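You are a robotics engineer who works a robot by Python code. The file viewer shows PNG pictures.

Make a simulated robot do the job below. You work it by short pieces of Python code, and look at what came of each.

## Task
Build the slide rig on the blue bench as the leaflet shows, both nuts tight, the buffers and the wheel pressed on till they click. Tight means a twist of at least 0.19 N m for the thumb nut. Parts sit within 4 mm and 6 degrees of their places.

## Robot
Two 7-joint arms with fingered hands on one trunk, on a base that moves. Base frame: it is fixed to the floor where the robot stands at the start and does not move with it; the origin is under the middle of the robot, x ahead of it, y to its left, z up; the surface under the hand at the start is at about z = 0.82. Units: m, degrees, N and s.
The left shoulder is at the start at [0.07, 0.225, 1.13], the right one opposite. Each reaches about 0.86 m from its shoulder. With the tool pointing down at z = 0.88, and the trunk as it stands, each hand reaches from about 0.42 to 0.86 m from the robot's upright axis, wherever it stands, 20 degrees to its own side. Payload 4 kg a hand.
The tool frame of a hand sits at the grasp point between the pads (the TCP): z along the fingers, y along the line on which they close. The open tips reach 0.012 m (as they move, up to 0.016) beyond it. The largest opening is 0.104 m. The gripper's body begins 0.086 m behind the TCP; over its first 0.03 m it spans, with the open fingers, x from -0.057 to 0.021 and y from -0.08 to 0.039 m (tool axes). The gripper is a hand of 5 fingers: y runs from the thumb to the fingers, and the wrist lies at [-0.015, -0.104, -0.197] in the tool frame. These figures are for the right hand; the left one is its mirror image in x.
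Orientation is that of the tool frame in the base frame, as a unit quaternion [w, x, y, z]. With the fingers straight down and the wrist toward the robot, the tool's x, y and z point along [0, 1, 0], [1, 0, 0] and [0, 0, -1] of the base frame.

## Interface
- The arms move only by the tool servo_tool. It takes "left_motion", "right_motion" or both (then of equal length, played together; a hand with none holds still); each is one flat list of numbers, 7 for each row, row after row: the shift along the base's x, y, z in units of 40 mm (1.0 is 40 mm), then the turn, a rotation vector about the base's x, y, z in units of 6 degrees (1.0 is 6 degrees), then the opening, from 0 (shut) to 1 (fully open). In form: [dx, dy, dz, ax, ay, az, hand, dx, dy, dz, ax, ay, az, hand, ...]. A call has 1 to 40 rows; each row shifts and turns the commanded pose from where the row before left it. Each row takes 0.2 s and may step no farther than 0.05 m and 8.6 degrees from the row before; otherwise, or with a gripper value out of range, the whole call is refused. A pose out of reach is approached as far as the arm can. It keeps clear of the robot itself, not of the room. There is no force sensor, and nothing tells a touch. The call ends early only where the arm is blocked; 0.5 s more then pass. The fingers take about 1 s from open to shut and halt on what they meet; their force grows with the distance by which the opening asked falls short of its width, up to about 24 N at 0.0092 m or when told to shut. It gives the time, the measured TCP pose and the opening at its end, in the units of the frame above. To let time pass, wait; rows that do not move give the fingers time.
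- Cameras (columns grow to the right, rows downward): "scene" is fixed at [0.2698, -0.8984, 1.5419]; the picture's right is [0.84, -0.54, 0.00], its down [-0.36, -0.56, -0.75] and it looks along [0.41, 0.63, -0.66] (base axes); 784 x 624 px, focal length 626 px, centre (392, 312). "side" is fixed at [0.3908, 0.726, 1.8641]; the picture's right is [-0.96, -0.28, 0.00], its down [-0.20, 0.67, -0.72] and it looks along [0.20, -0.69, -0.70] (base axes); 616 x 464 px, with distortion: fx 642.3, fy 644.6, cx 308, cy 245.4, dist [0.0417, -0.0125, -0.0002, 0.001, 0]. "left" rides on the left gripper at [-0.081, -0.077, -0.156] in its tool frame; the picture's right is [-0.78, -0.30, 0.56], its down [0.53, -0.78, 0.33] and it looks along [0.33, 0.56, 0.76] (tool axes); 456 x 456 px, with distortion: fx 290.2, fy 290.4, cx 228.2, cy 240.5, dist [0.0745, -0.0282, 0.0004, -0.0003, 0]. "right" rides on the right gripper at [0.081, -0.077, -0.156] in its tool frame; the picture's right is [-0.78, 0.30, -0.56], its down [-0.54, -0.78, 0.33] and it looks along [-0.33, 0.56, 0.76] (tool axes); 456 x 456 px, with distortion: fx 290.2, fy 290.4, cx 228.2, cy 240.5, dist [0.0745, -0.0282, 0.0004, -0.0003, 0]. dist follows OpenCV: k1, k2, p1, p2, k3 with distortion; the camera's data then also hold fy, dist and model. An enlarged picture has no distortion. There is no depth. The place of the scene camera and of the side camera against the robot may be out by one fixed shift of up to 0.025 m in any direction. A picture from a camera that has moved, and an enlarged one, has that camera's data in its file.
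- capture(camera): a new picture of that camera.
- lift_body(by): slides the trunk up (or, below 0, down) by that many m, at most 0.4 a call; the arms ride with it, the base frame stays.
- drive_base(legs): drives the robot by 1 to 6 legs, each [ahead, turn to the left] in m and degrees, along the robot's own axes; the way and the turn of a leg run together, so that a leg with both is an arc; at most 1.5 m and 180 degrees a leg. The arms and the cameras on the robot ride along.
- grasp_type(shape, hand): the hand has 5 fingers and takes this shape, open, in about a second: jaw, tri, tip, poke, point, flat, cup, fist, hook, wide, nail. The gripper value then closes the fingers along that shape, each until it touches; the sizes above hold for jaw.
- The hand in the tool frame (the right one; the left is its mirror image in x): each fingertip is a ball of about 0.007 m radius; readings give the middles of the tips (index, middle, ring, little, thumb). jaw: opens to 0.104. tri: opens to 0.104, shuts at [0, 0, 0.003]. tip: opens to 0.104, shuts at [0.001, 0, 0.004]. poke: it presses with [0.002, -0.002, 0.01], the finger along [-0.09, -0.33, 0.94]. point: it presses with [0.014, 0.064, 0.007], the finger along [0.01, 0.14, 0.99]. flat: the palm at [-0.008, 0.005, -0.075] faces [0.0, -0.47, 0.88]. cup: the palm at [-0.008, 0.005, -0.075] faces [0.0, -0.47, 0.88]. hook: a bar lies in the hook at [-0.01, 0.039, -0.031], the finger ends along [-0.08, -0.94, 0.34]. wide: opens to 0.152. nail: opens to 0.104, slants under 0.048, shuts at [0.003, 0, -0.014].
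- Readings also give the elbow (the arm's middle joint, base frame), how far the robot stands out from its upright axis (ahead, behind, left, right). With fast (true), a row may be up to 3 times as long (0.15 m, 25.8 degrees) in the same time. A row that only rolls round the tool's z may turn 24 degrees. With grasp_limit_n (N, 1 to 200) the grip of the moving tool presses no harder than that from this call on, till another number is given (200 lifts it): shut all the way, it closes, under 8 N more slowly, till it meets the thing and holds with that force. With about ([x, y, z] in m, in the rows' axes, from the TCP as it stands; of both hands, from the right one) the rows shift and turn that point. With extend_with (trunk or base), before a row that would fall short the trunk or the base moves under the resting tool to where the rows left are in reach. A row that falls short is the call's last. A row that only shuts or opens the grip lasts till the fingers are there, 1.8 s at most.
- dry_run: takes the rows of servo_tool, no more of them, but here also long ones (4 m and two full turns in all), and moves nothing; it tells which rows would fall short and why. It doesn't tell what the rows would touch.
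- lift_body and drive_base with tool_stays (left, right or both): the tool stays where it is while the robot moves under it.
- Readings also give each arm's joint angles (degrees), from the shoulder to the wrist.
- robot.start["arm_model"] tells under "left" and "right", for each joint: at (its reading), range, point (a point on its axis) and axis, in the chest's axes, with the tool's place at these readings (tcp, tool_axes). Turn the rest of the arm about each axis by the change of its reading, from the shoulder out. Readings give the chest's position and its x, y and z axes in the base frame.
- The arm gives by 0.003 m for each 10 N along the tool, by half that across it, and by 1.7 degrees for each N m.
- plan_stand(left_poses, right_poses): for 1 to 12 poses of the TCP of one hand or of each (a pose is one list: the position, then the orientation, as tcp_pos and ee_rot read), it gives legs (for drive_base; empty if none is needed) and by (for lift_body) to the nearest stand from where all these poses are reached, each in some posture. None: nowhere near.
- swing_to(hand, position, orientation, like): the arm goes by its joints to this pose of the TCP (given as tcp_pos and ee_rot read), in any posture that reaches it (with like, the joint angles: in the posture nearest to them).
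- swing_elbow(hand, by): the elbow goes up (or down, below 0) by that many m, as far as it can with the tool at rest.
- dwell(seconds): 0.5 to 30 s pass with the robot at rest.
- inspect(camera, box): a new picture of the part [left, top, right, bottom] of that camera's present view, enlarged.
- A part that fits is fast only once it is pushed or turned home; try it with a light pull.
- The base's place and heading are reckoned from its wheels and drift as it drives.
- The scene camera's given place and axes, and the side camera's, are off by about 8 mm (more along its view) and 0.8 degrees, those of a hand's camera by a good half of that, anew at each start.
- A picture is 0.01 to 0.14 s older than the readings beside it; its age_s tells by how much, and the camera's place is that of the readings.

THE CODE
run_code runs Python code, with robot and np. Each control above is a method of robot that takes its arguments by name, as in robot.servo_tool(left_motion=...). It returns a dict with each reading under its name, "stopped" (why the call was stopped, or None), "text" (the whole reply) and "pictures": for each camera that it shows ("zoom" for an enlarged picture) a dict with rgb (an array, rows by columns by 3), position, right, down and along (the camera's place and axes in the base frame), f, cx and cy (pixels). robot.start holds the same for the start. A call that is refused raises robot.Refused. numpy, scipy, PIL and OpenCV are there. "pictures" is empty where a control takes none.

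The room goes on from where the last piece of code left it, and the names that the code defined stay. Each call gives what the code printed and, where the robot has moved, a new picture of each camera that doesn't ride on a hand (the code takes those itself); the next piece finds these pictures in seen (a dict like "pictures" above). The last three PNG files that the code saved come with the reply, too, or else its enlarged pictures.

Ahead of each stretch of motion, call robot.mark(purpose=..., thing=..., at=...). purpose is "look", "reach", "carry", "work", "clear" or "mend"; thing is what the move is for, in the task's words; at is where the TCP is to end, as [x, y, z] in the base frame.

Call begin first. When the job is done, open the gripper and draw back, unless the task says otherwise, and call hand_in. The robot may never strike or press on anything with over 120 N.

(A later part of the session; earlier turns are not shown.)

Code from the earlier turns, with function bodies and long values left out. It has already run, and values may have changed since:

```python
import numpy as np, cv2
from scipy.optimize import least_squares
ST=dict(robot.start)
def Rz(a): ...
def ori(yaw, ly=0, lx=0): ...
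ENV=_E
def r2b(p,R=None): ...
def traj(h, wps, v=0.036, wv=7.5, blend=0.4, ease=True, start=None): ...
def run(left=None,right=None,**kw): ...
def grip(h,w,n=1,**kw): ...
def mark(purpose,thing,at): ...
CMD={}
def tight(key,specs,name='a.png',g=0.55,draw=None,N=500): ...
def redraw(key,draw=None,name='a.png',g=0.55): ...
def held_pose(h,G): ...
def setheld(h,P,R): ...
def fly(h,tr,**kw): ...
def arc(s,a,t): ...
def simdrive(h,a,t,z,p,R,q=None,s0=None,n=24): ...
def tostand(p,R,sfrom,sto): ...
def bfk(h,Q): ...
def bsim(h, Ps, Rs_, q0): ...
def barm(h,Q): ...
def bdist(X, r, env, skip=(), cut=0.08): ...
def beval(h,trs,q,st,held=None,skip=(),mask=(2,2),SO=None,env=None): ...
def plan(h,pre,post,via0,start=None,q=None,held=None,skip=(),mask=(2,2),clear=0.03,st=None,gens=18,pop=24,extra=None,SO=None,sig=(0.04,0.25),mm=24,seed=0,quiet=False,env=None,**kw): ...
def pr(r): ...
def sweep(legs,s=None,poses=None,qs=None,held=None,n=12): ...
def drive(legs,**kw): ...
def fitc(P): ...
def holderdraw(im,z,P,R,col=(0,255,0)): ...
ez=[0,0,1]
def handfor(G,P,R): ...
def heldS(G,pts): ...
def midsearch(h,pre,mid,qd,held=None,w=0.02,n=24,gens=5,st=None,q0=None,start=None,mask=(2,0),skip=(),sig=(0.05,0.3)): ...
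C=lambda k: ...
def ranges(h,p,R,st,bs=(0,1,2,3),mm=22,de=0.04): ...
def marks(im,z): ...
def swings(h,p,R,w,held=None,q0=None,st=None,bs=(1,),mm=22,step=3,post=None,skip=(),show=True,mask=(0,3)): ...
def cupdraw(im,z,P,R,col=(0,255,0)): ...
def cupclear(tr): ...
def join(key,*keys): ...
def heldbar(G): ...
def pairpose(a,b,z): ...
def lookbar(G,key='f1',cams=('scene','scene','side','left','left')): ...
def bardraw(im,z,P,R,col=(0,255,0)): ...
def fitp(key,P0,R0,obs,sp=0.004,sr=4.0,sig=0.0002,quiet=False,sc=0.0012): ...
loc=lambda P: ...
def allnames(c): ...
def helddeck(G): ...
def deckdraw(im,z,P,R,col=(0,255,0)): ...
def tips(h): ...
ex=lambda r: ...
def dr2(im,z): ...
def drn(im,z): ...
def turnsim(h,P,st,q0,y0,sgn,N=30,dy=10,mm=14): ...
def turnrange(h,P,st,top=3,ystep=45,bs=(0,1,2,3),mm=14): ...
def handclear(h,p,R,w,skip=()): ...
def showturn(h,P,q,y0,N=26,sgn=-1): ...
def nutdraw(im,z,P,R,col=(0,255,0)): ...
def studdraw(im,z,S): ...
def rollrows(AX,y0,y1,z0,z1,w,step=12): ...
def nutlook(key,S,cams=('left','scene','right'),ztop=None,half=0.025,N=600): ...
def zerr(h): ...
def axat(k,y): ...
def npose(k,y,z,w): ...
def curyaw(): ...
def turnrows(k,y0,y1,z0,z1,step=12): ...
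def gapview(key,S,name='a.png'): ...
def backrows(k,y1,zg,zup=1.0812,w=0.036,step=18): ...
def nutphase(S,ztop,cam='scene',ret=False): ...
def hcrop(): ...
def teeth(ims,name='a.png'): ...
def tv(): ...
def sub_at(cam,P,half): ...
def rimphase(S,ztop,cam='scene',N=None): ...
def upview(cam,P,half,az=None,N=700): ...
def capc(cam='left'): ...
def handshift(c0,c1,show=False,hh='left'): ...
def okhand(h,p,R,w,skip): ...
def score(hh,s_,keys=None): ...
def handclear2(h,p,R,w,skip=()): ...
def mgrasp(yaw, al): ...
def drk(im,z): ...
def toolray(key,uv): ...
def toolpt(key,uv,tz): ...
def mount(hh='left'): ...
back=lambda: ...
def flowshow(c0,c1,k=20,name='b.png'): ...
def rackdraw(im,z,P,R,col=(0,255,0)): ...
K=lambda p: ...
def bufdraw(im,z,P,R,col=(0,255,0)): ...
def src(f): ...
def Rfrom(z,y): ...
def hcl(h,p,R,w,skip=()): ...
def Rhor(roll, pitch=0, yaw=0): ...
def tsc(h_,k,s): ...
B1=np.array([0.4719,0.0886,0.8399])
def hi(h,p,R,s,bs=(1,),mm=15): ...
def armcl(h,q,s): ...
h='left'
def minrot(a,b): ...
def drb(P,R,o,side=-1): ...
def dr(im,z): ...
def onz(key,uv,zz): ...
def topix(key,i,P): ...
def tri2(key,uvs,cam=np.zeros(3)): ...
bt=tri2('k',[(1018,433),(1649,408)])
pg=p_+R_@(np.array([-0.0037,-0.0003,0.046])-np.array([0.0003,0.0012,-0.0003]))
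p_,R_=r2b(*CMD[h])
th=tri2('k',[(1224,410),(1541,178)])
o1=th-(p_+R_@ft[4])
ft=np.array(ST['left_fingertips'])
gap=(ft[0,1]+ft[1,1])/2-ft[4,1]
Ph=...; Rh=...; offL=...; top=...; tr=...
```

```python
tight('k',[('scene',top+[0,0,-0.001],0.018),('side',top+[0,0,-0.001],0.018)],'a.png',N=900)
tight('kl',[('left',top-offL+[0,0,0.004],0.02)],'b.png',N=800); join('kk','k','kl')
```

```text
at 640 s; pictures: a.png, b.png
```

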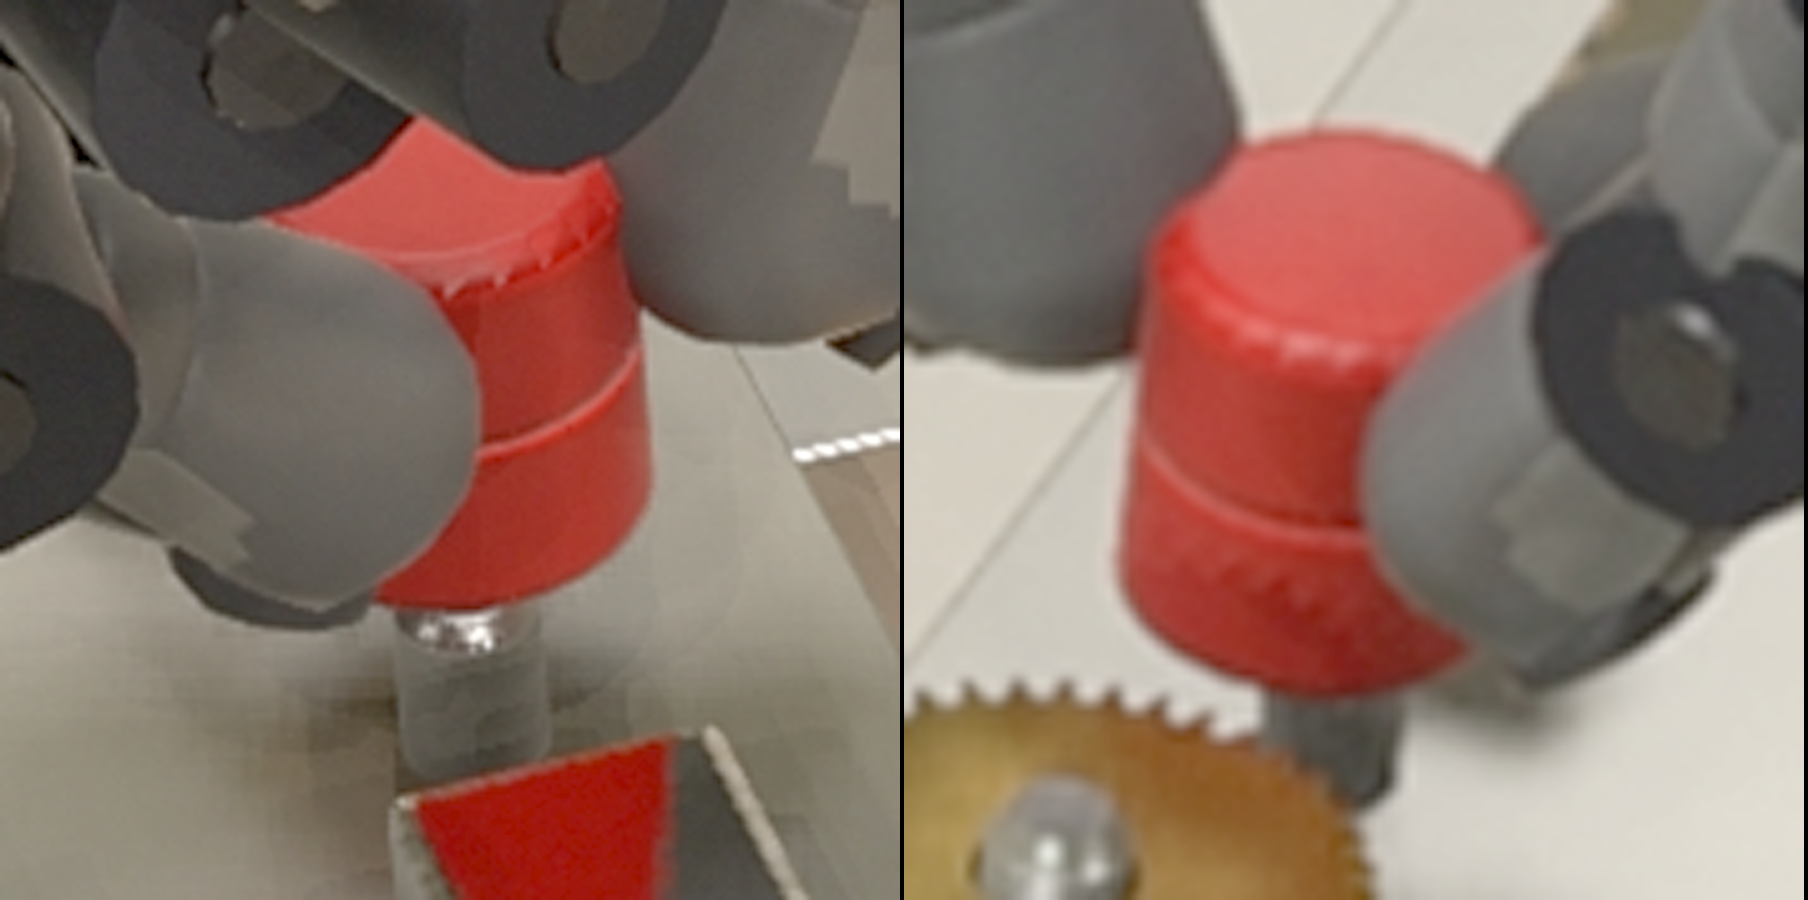

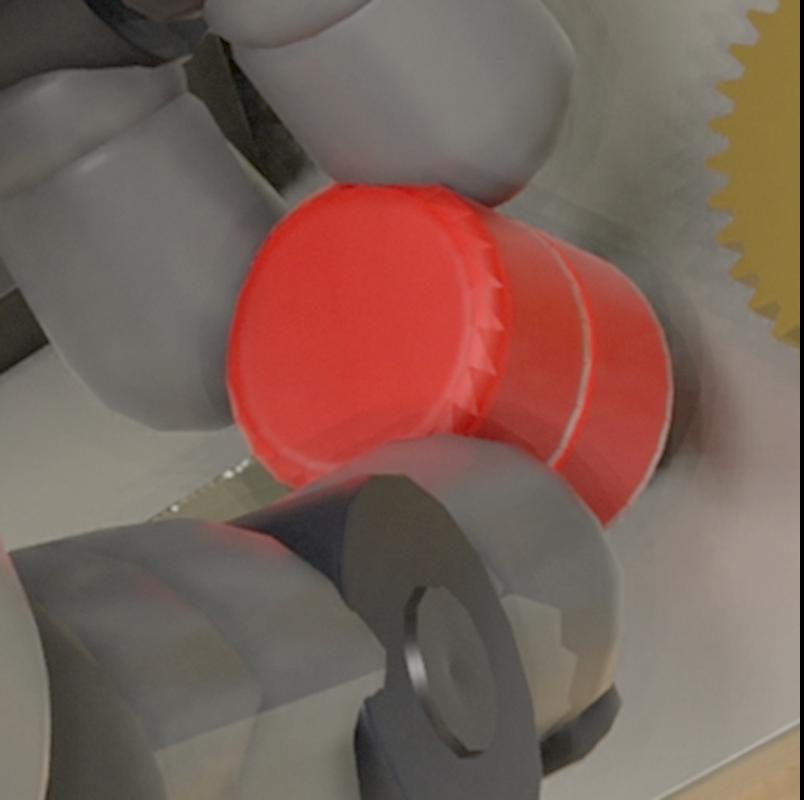

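```python
X=1808
obs=[('c',(0,0,0),(0,0,1),0.0068,(430,252),(520,232),(575,195),(1195,222),(1240,290),(1330,318),(1410,322),(1350,134),(1470,163),(X+467,310),(X+440,225),(X+432,405),(X+240,345),(X+300,463)),
 ('c',(0,0,-0.0087),(0,0,1),0.0081,(490,452),(570,420),(628,367),(1160,460),(1250,520),(1345,540),(X+586,350),(X+562,265),(X+560,450)),
 ('c',(0,0,-0.0168),(0,0,1),0.0078,(440,608),(540,590),(620,540),(1160,630),(1240,680),(1340,696),(1430,680),(X+671,390),(X+650,310),(X+640,487)),
 ('y',(0,0,0),(0,0,1),0.0081,(637,310),(649,440),(1139,350),(1122,520),(X+520,220),(X+600,258))]
Pf,Rf=fitp('kk',Ph+offL,Rh,obs,sp=0.005,sr=5,sc=0.006); cam=fitp.cam[:3].copy()
pinL0=K([0,0.083,0.008])
Pp,_=fitp('k',pinL0,np.eye(3),[('y',(0,0,0),(0,0,1),0.0029,(394,650),(400,740),(543,640),(549,720),(1264,705),(1404,720))],sp=0.0007,sr=0.01)
bot=Pf-Rf[:,2]*0.0168; print('bottom - pin top',((bot-pinL0)*1000).round(1),((bot-Pp)*1000).round(1),'axis',Rf[:,2].round(3))
redraw('k',drb(Pf,Rf,cam,1))
print(tri2('dk2',[(998,320),(1668,303)]).round(4),pinL0.round(4))
print('stud then',onz('dk2',(1573,367),1.0762).round(4),'now',onz('k',(1060,803),1.0762).round(4))
```

```text
fit [ 0.6043 -0.2404  1.0879] d mm [-0.3  2.6 -1.4] deg [ 0.9 -1.4  0. ] sd [0.1 0.1 0.1] [0.5 0.5 5. ] cams [ 1.1 -3.5  3.1  0.   0.   0. ] 
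  res [-0.5 -0.3  0.  -0.1 -0.1 -0.4 -0.4 -0.2 -0.1 -0.   0.  -0.3 -0.2 -0.   0.1  0.1  0.2  0.1  0.3  0.3 -0.1 -0.2 -0.   0.   0.1  0.2 -0.2  0.1  0.1  0.   0.2  0.1  0.1 -0.  -0.   0.  -0.2  0.  -0.1]
fit [ 0.6043 -0.243   1.0672] d mm [-0.1  0.3  0. ] deg [ 0.  0. -0.] sd [0.1 0.3 0.7] [0. 0. 0.] cams [0. 0. 0. 0. 0. 0.] 
  res [ 0.1  0.1  0.1  0.1 -0.1 -0.1]
bottom - pin top [0.4 3.2 3.9] [0.4 2.9 3.9] axis [-0.024 -0.014  1.   ]
[ 0.6044 -0.2431  1.0674] [ 0.6044 -0.2434  1.0672]
stud then [ 0.6053 -0.2148  1.0762] now [ 0.6052 -0.2151  1.0762]
at 640 s; pictures: a.png
```

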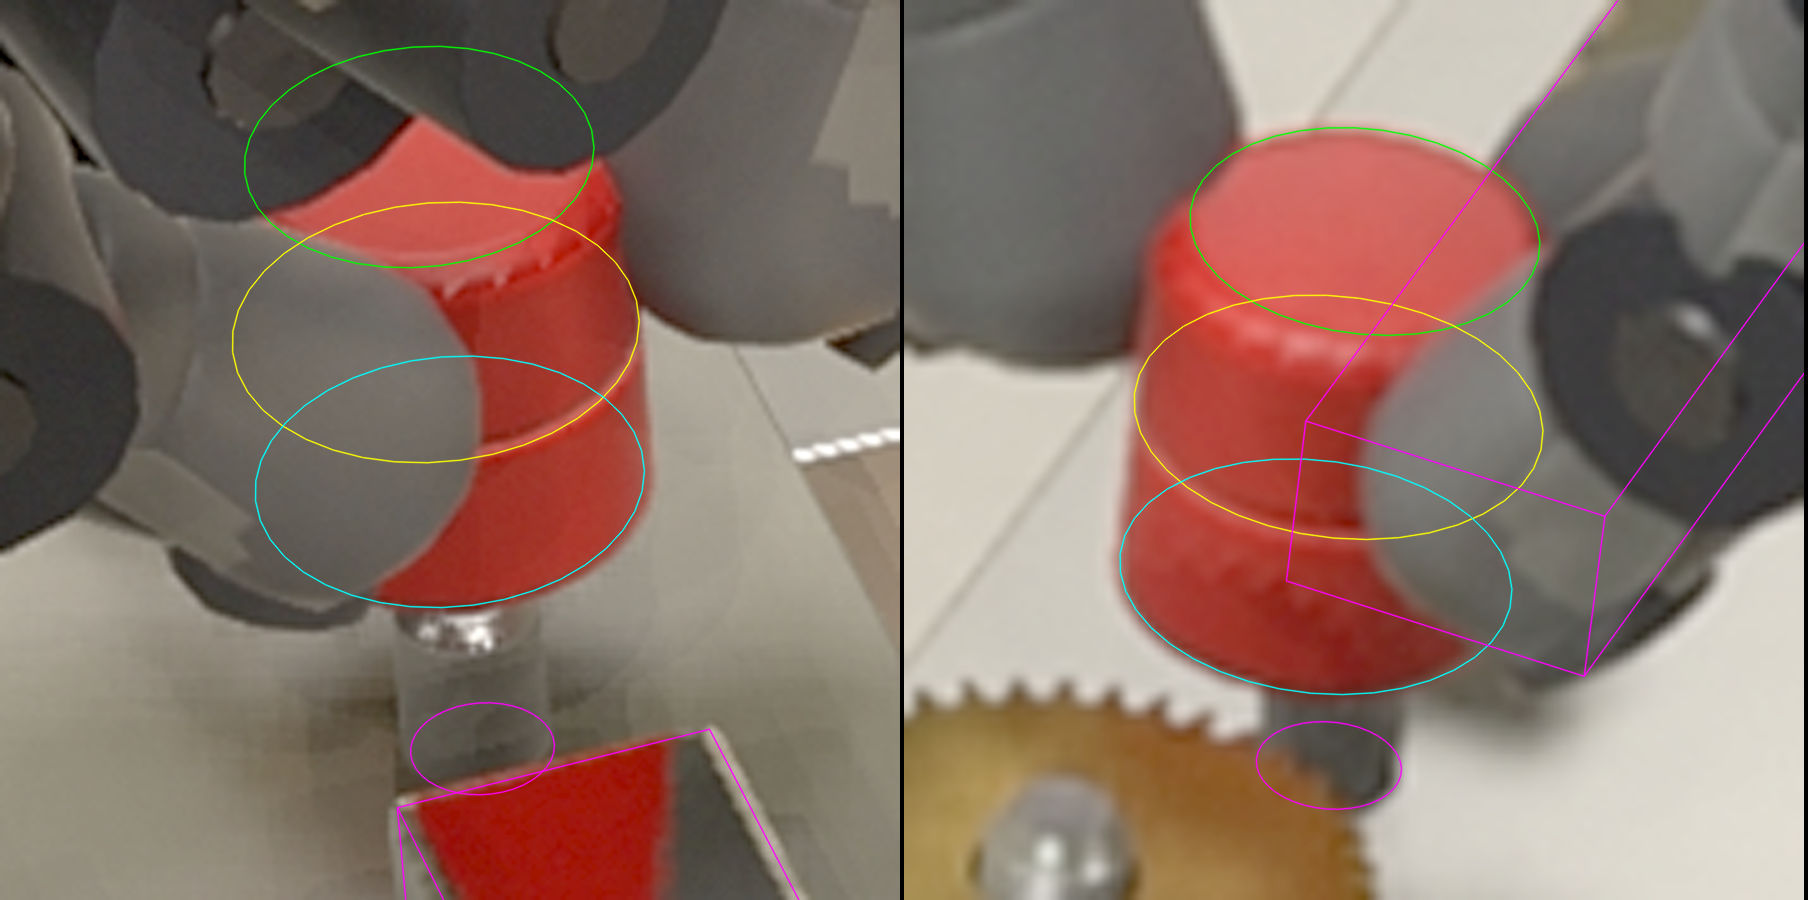

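```python
pinL=np.array([0.6043,-0.2431,1.0674]); p_,R_=r2b(*CMD[h]); Rr=minrot(Rf[:,2],ez)
Pn=pinL+[0,0,0.0168+0.0015]; p1=Pn+Rr@(p_-(Pf-offL))-offL; R1=Rr@R_; print(((p1-p_)*1000).round(1))
run(left=[((p_+p1)/2,R1,0.0),(p1,R1,0.0)])
tight('k',[('scene',top+[0,0,-0.001],0.018),('side',top+[0,0,-0.001],0.018)],'a.png',N=900,draw=drb(Pn,np.eye(3),cam,1))
```

```text
[-0.  -2.7 -2.2]
left t=640.9 tcp [ 0.6056 -0.2424  1.0836] err mm [ 0.  -0.7  0.1] deg [ 0.01  0.1  -0.17] w 0.0083 q [58.7, 89.8, -90.0, 120.3, 116.5, -60.1, -97.5] el [0.765 0.014 1.42 ]
at 641 s; pictures: scene, side, a.png
```

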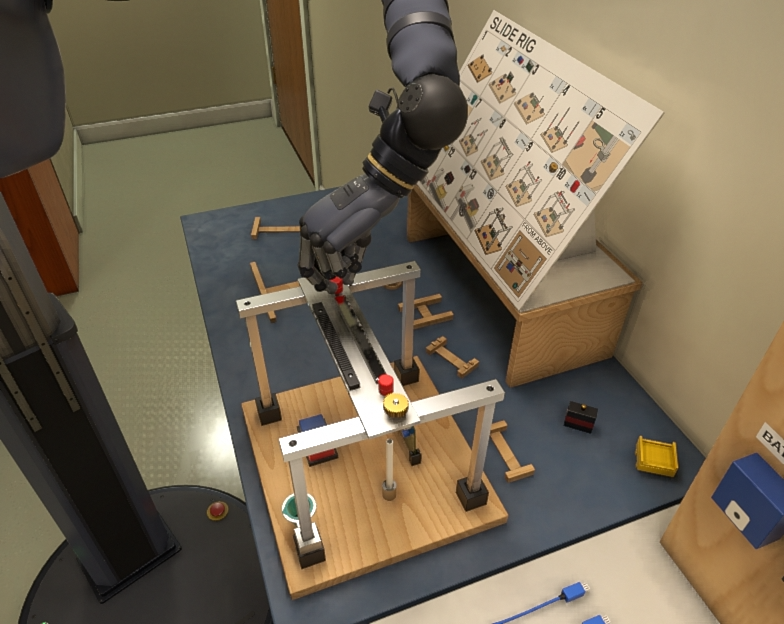

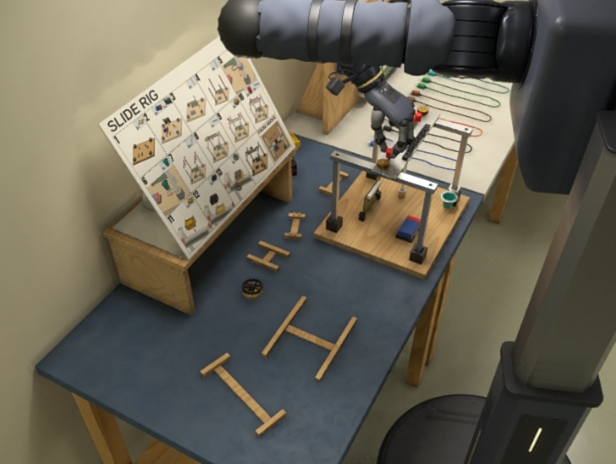

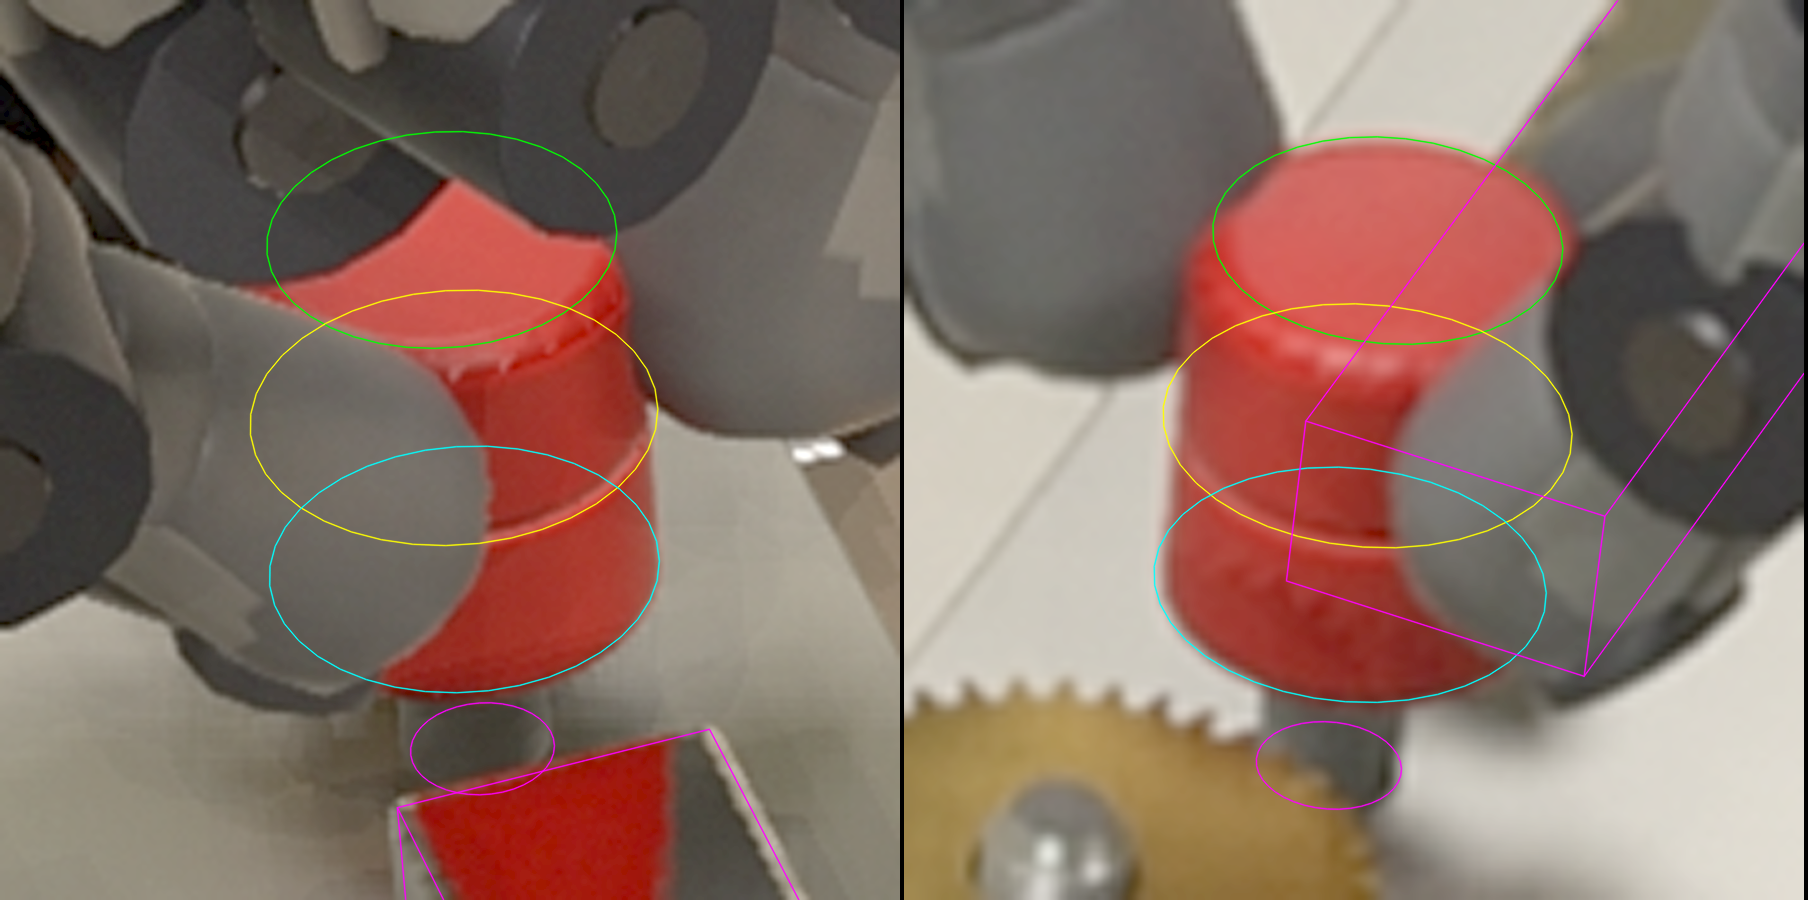

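```python
p_,R_=r2b(*CMD[h]); z0b=zerr(h); pA=p_+[0.0004,0,0]
mark('work','buffer',pA-[0,0,0.0093])
run(left=[(pA-[0,0,d],R_,0.0) for d in (0.0015,0.0035,0.0055,0.0075,0.009)]); z1=zerr(h); print(z0b,z1,ST['left_fingertips'])
Ps=K([0,0.083,0.0168])
tight('k',[('scene',top+[0,0,-0.006],0.018),('side',top+[0,0,-0.006],0.018)],'a.png',N=900,draw=drb(Ps,np.eye(3),cam,1))
if z1-z0b<2.2:
    run(left=[(pA-[0,0,d],R_,0.0) for d in (0.0105,0.012,0.0135,0.015,0.016)],grasp_limit_n=15); print(zerr(h),ST['left_fingertips'])
    tight('k2',[('scene',top+[0,0,-0.006],0.018),('side',top+[0,0,-0.006],0.018)],'b.png',N=900,draw=drb(Ps,np.eye(3),cam,1))
```

```text
left t=642.0 tcp [ 0.6054 -0.2422  1.0761] err mm [-0.6 -0.5  1.6] deg [-0.07  0.01 -0.17] w 0.0083 q [58.0, 89.1, -90.4, 119.6, 116.2, -59.1, -98.1] el [0.763 0.014 1.422]
0.7016487428942083 2.4182015732273263 [[-0.009, 0.011, 0.0041], [0.0086, 0.0087, 0.0037], [0.0262, -0.0038, -0.0656], [0.0372, -0.0057, -0.0695], [0.0001, -0.0133, 0.0032]]
left t=643.2 tcp [ 0.6042 -0.2419  1.0741] err mm [-1.8 -0.2  6.6] deg [-0.48  0.05 -0.16] w 0.0088 q [57.6, 89.0, -90.5, 119.1, 116.5, -58.7, -98.9] el [0.764 0.012 1.419]
7.059953896269604 [[-0.009, 0.011, 0.0041], [0.009, 0.0063, 0.0015], [0.025, -0.0046, -0.066], [0.0372, -0.0057, -0.0695], [-0.0001, -0.012, 0.0018]]
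at 643 s; pictures: scene, side, a.png, b.png
```

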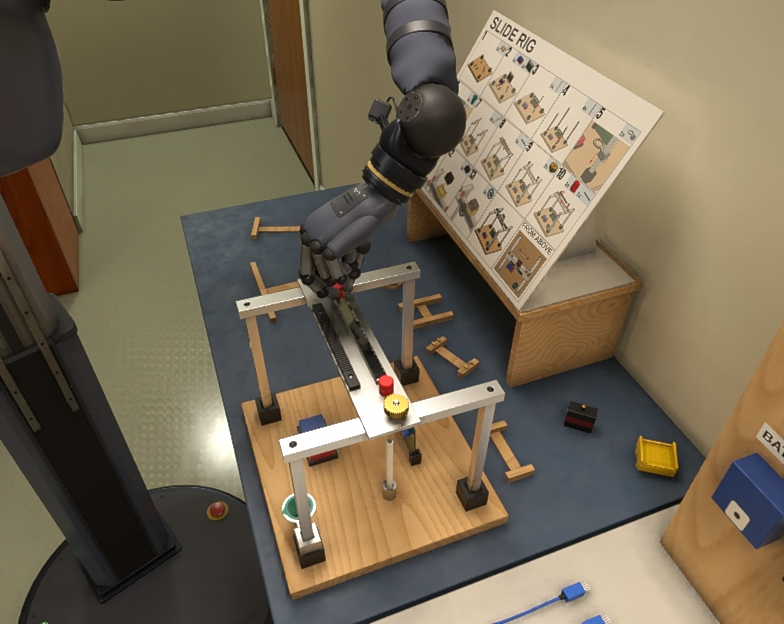

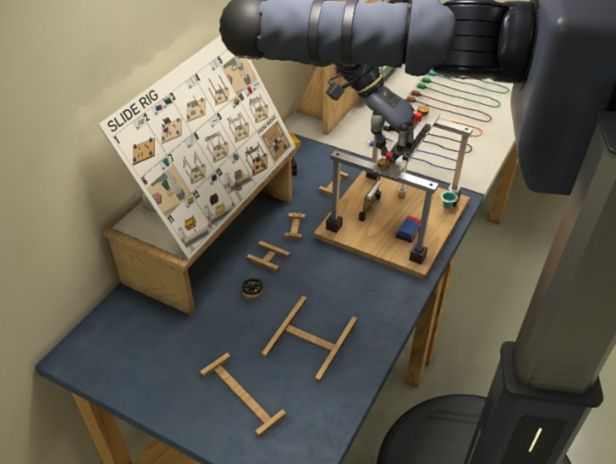

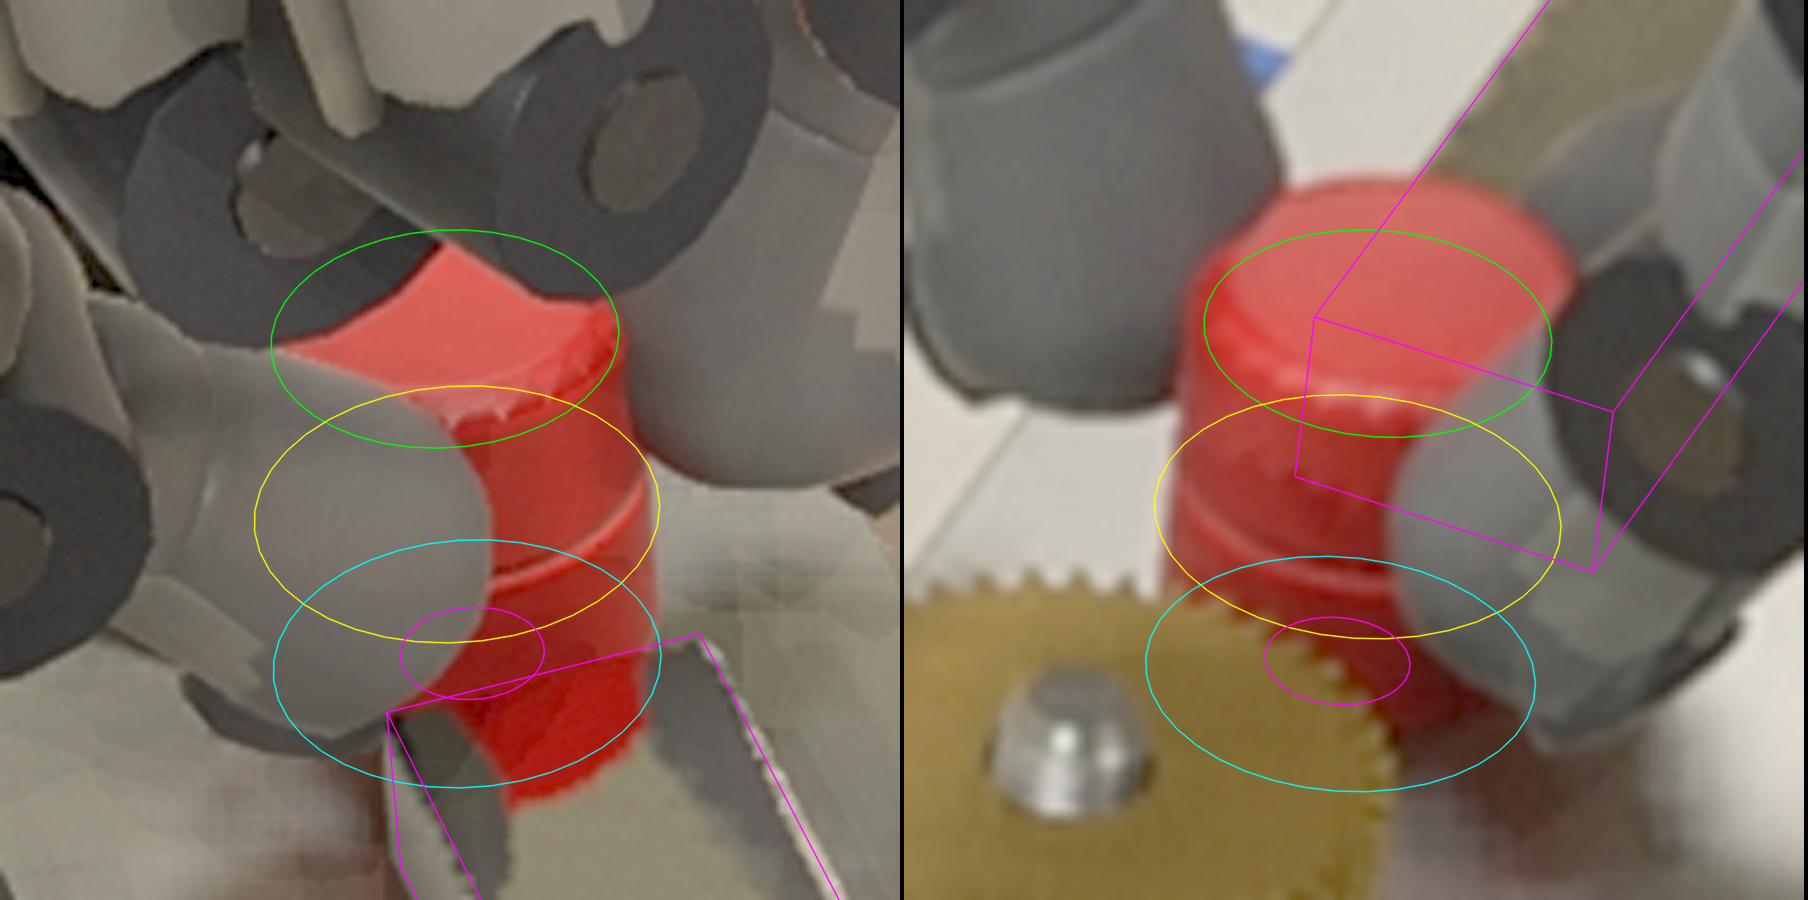

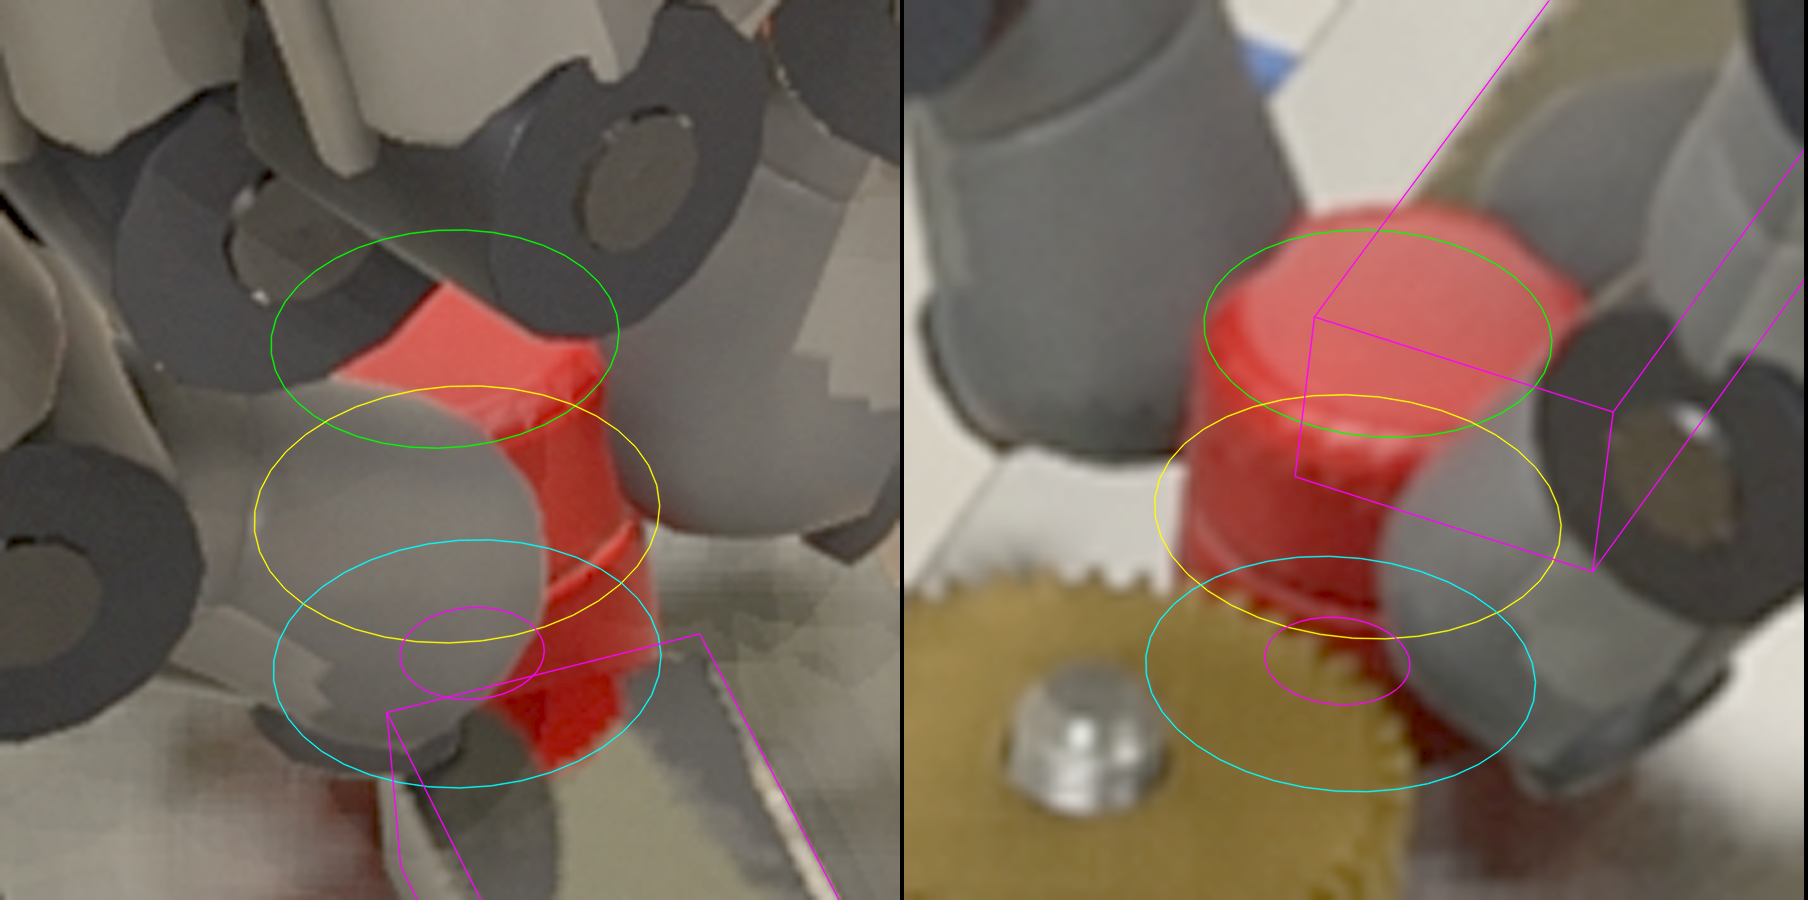

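```python
p_,R_=r2b(*CMD[h])
run(left=[(p_+[0,0,d],R_,0.0) for d in (0.003,0.0055,0.0075,0.009,0.010)],grasp_limit_n=8); print(zerr(h),ST['left_fingertips'])
tight('k3',[('scene',top+[0,0,-0.006],0.018),('side',top+[0,0,-0.006],0.018)],'a.png',N=900,draw=drb(Ps,np.eye(3),cam,1))
tight('kl',[('left',top-offL+[0,0.004,-0.004],0.024)],'b.png',N=800)
```

```text
left t=644.7 tcp [ 0.6062 -0.2416  1.0795] err mm [0.2 0.1 2. ] deg [ 0.02 -0.06 -0.17] w 0.0076 q [57.8, 89.3, -90.0, 119.6, 116.3, -59.5, -98.0] el [0.764 0.015 1.42 ]
1.1980150708257309 [[-0.009, 0.0112, 0.0041], [0.0091, 0.0069, 0.0022], [0.025, -0.0046, -0.066], [0.0372, -0.0057, -0.0695], [-0.0002, -0.0118, 0.0029]]
at 645 s; pictures: scene, side, a.png, b.png
```

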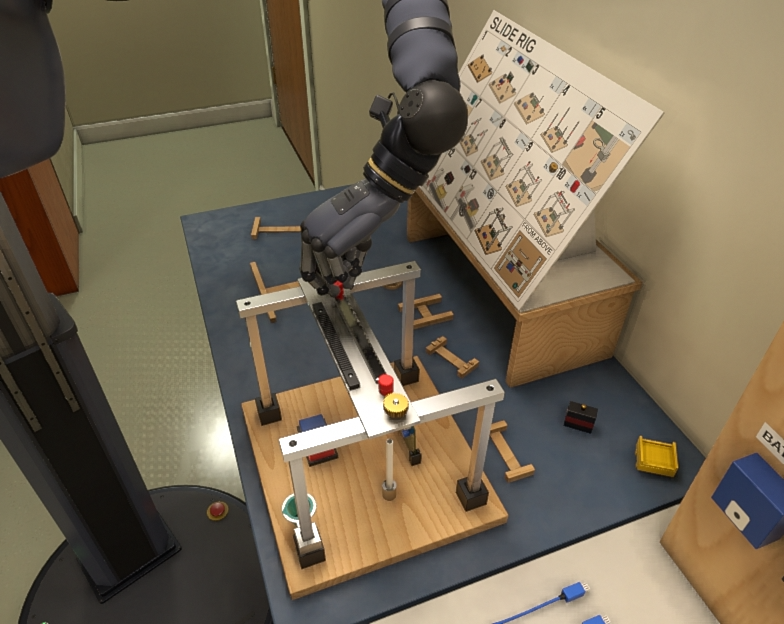

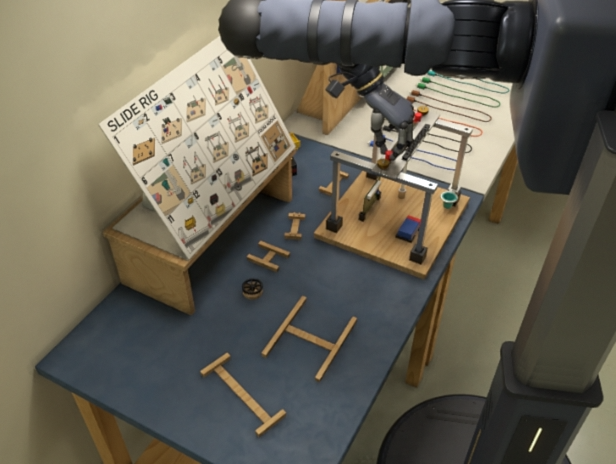

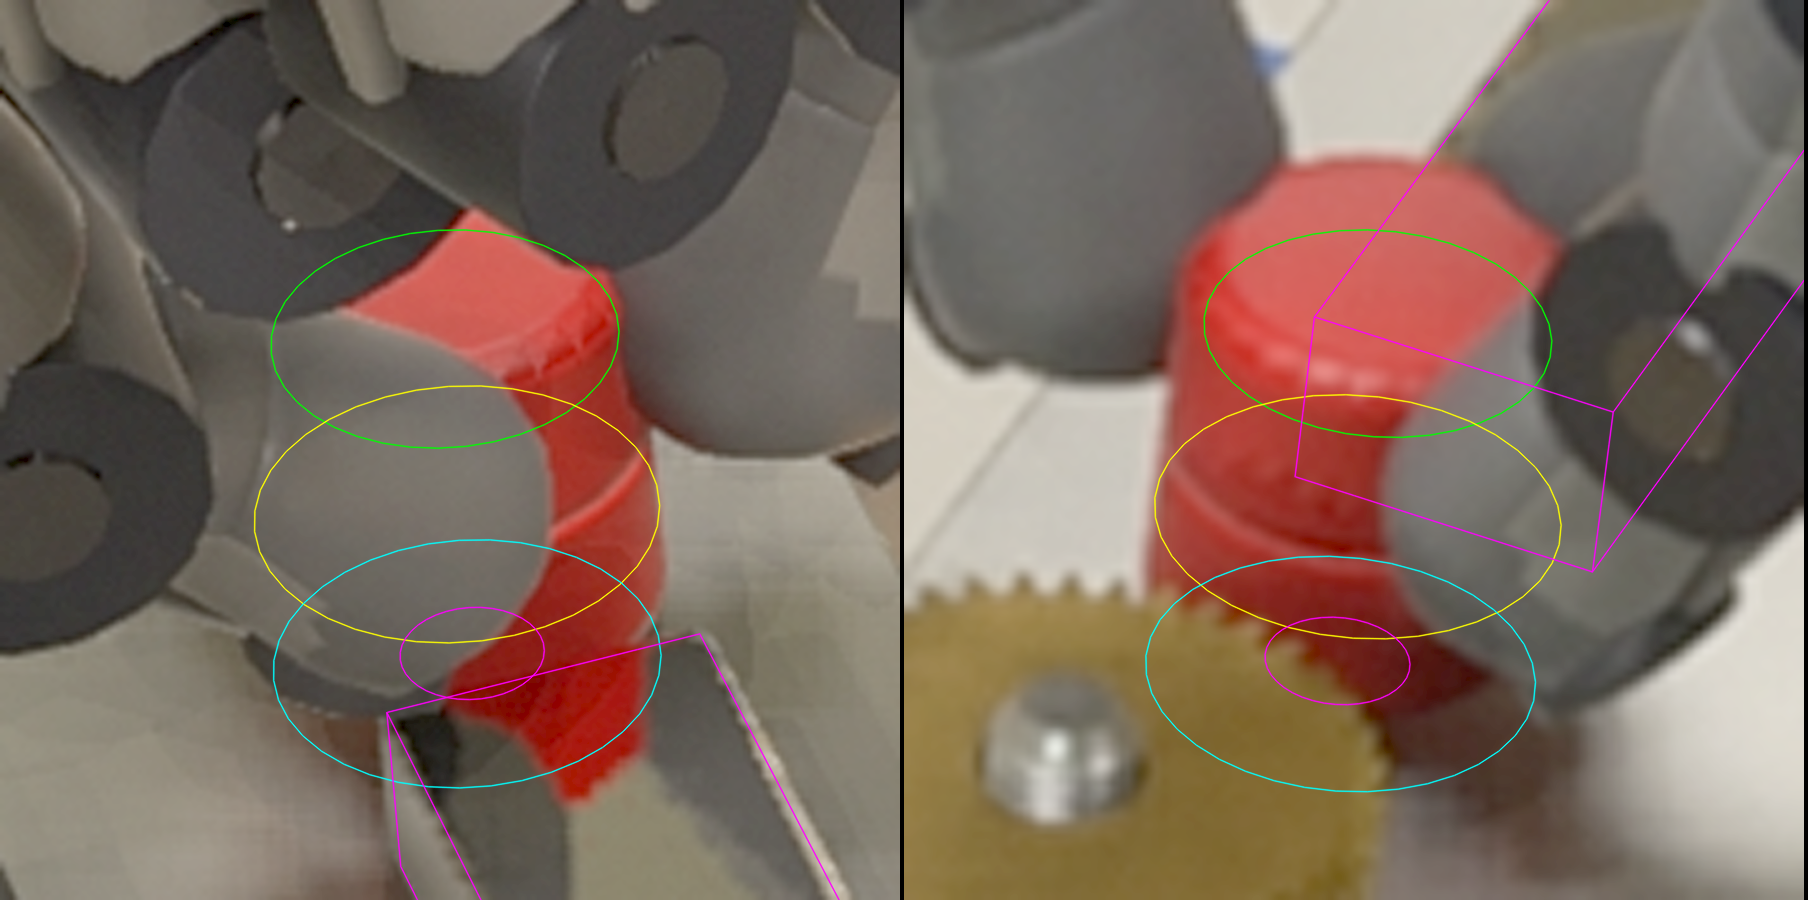

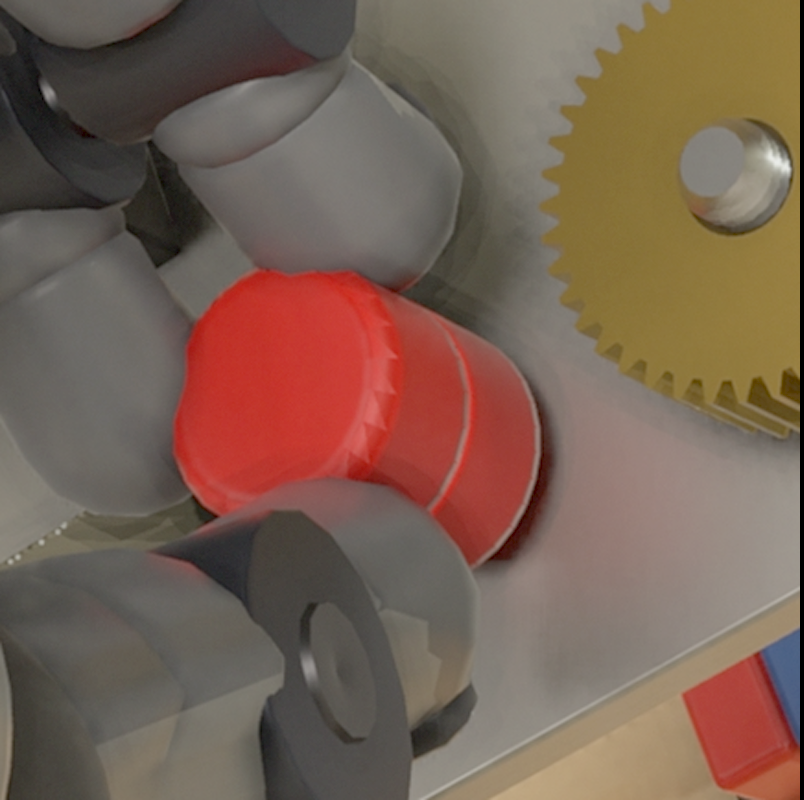

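```python
for tz in (-0.001,0,0.001,0.002): print(tz,(toolpt('kl',(278,388),tz)*1000).round(1))
ft=np.array(ST['left_fingertips'])[[0,1,4]]
s_=least_squares(lambda x:np.linalg.norm(ft[:,:2]-x[:2],axis=1)-x[2],[0,0,0.013]); print(s_.x)
p_,R_=r2b(*CMD[h]); th=tri2('k3',[(770,300),(1090,205)]); print('thumb - seated top',((th-Ps)*1000).round(1),'real-cmd',((th-p_-R_@ft[2])*1000).round(1))
ix=onz('k3',(1560,520),th[2]-0.001); print('index - seated top',((ix-Ps)*1000).round(1)); print(p_)
```

```text
-0.001 [-2.6  0.8 -1. ]
0 [-2.1  1.3  0. ]
0.001 [-1.6  1.8  1. ]
0.002 [-1.1  2.3  2. ]
[-0.0019  0.0007  0.0126]
thumb - seated top [13.1 -2.2  0. ] real-cmd [-0.3 -3.9  1.8]
index - seated top [-10.8   6.7  -1. ]
[ 0.606  -0.2417  1.0775]
at 645 s; pictures: none, as the robot has not moved
```

```python
mark('mend','buffer',p_+[0,0,0.002])
pc=p_+R_@np.array([-0.002,-0.001,0])
grip(h,0.016)
run(left=[(pc+[0,0,0.006],R_,0.016),(pc+[0,0,0.0105],R_,0.016)]); grip(h,0.0,grasp_limit_n=20); z0b=zerr(h); print(ST['left_fingertips'],z0b)
tight('k',[('scene',top+[0,0,-0.002],0.018),('side',top+[0,0,-0.002],0.018)],'a.png',N=900,draw=drb(Ps,np.eye(3),cam,1))
tight('kl',[('left',top-offL+[0,0.004,-0.002],0.024)],'b.png',N=800)
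```

```text
left t=646.0 tcp [ 0.6063 -0.2417  1.0794] err mm [0.3 0.  1.9] deg [ 0.02 -0.06 -0.17] w 0.0154 q [57.8, 89.2, -90.0, 119.6, 116.3, -59.5, -98.0] el [0.765 0.015 1.418]
left t=646.8 tcp [ 0.6074 -0.2402  1.0878] err mm [ 0.4 -0.5 -0.1] deg [ 0.02 -0.06 -0.17] w 0.0155 q [58.4, 90.5, -89.1, 120.7, 116.8, -60.7, -97.5] el [0.765 0.023 1.425]
left t=647.9 tcp [ 0.6073 -0.2404  1.0876] err mm [ 0.3 -0.7 -0.3] deg [ 0.02 -0.06 -0.17] w 0.0002 q [58.4, 90.4, -89.1, 120.6, 116.8, -60.7, -97.5] el [0.765 0.023 1.425]
[[-0.0097, 0.0024, 0.0038], [0.009, 0.0024, 0.0039], [0.0247, -0.0072, -0.0564], [0.0356, -0.0082, -0.0622], [-0.0007, -0.0068, 0.003]] -0.13653399467239424
at 648 s; pictures: scene, side, a.png, b.png
```

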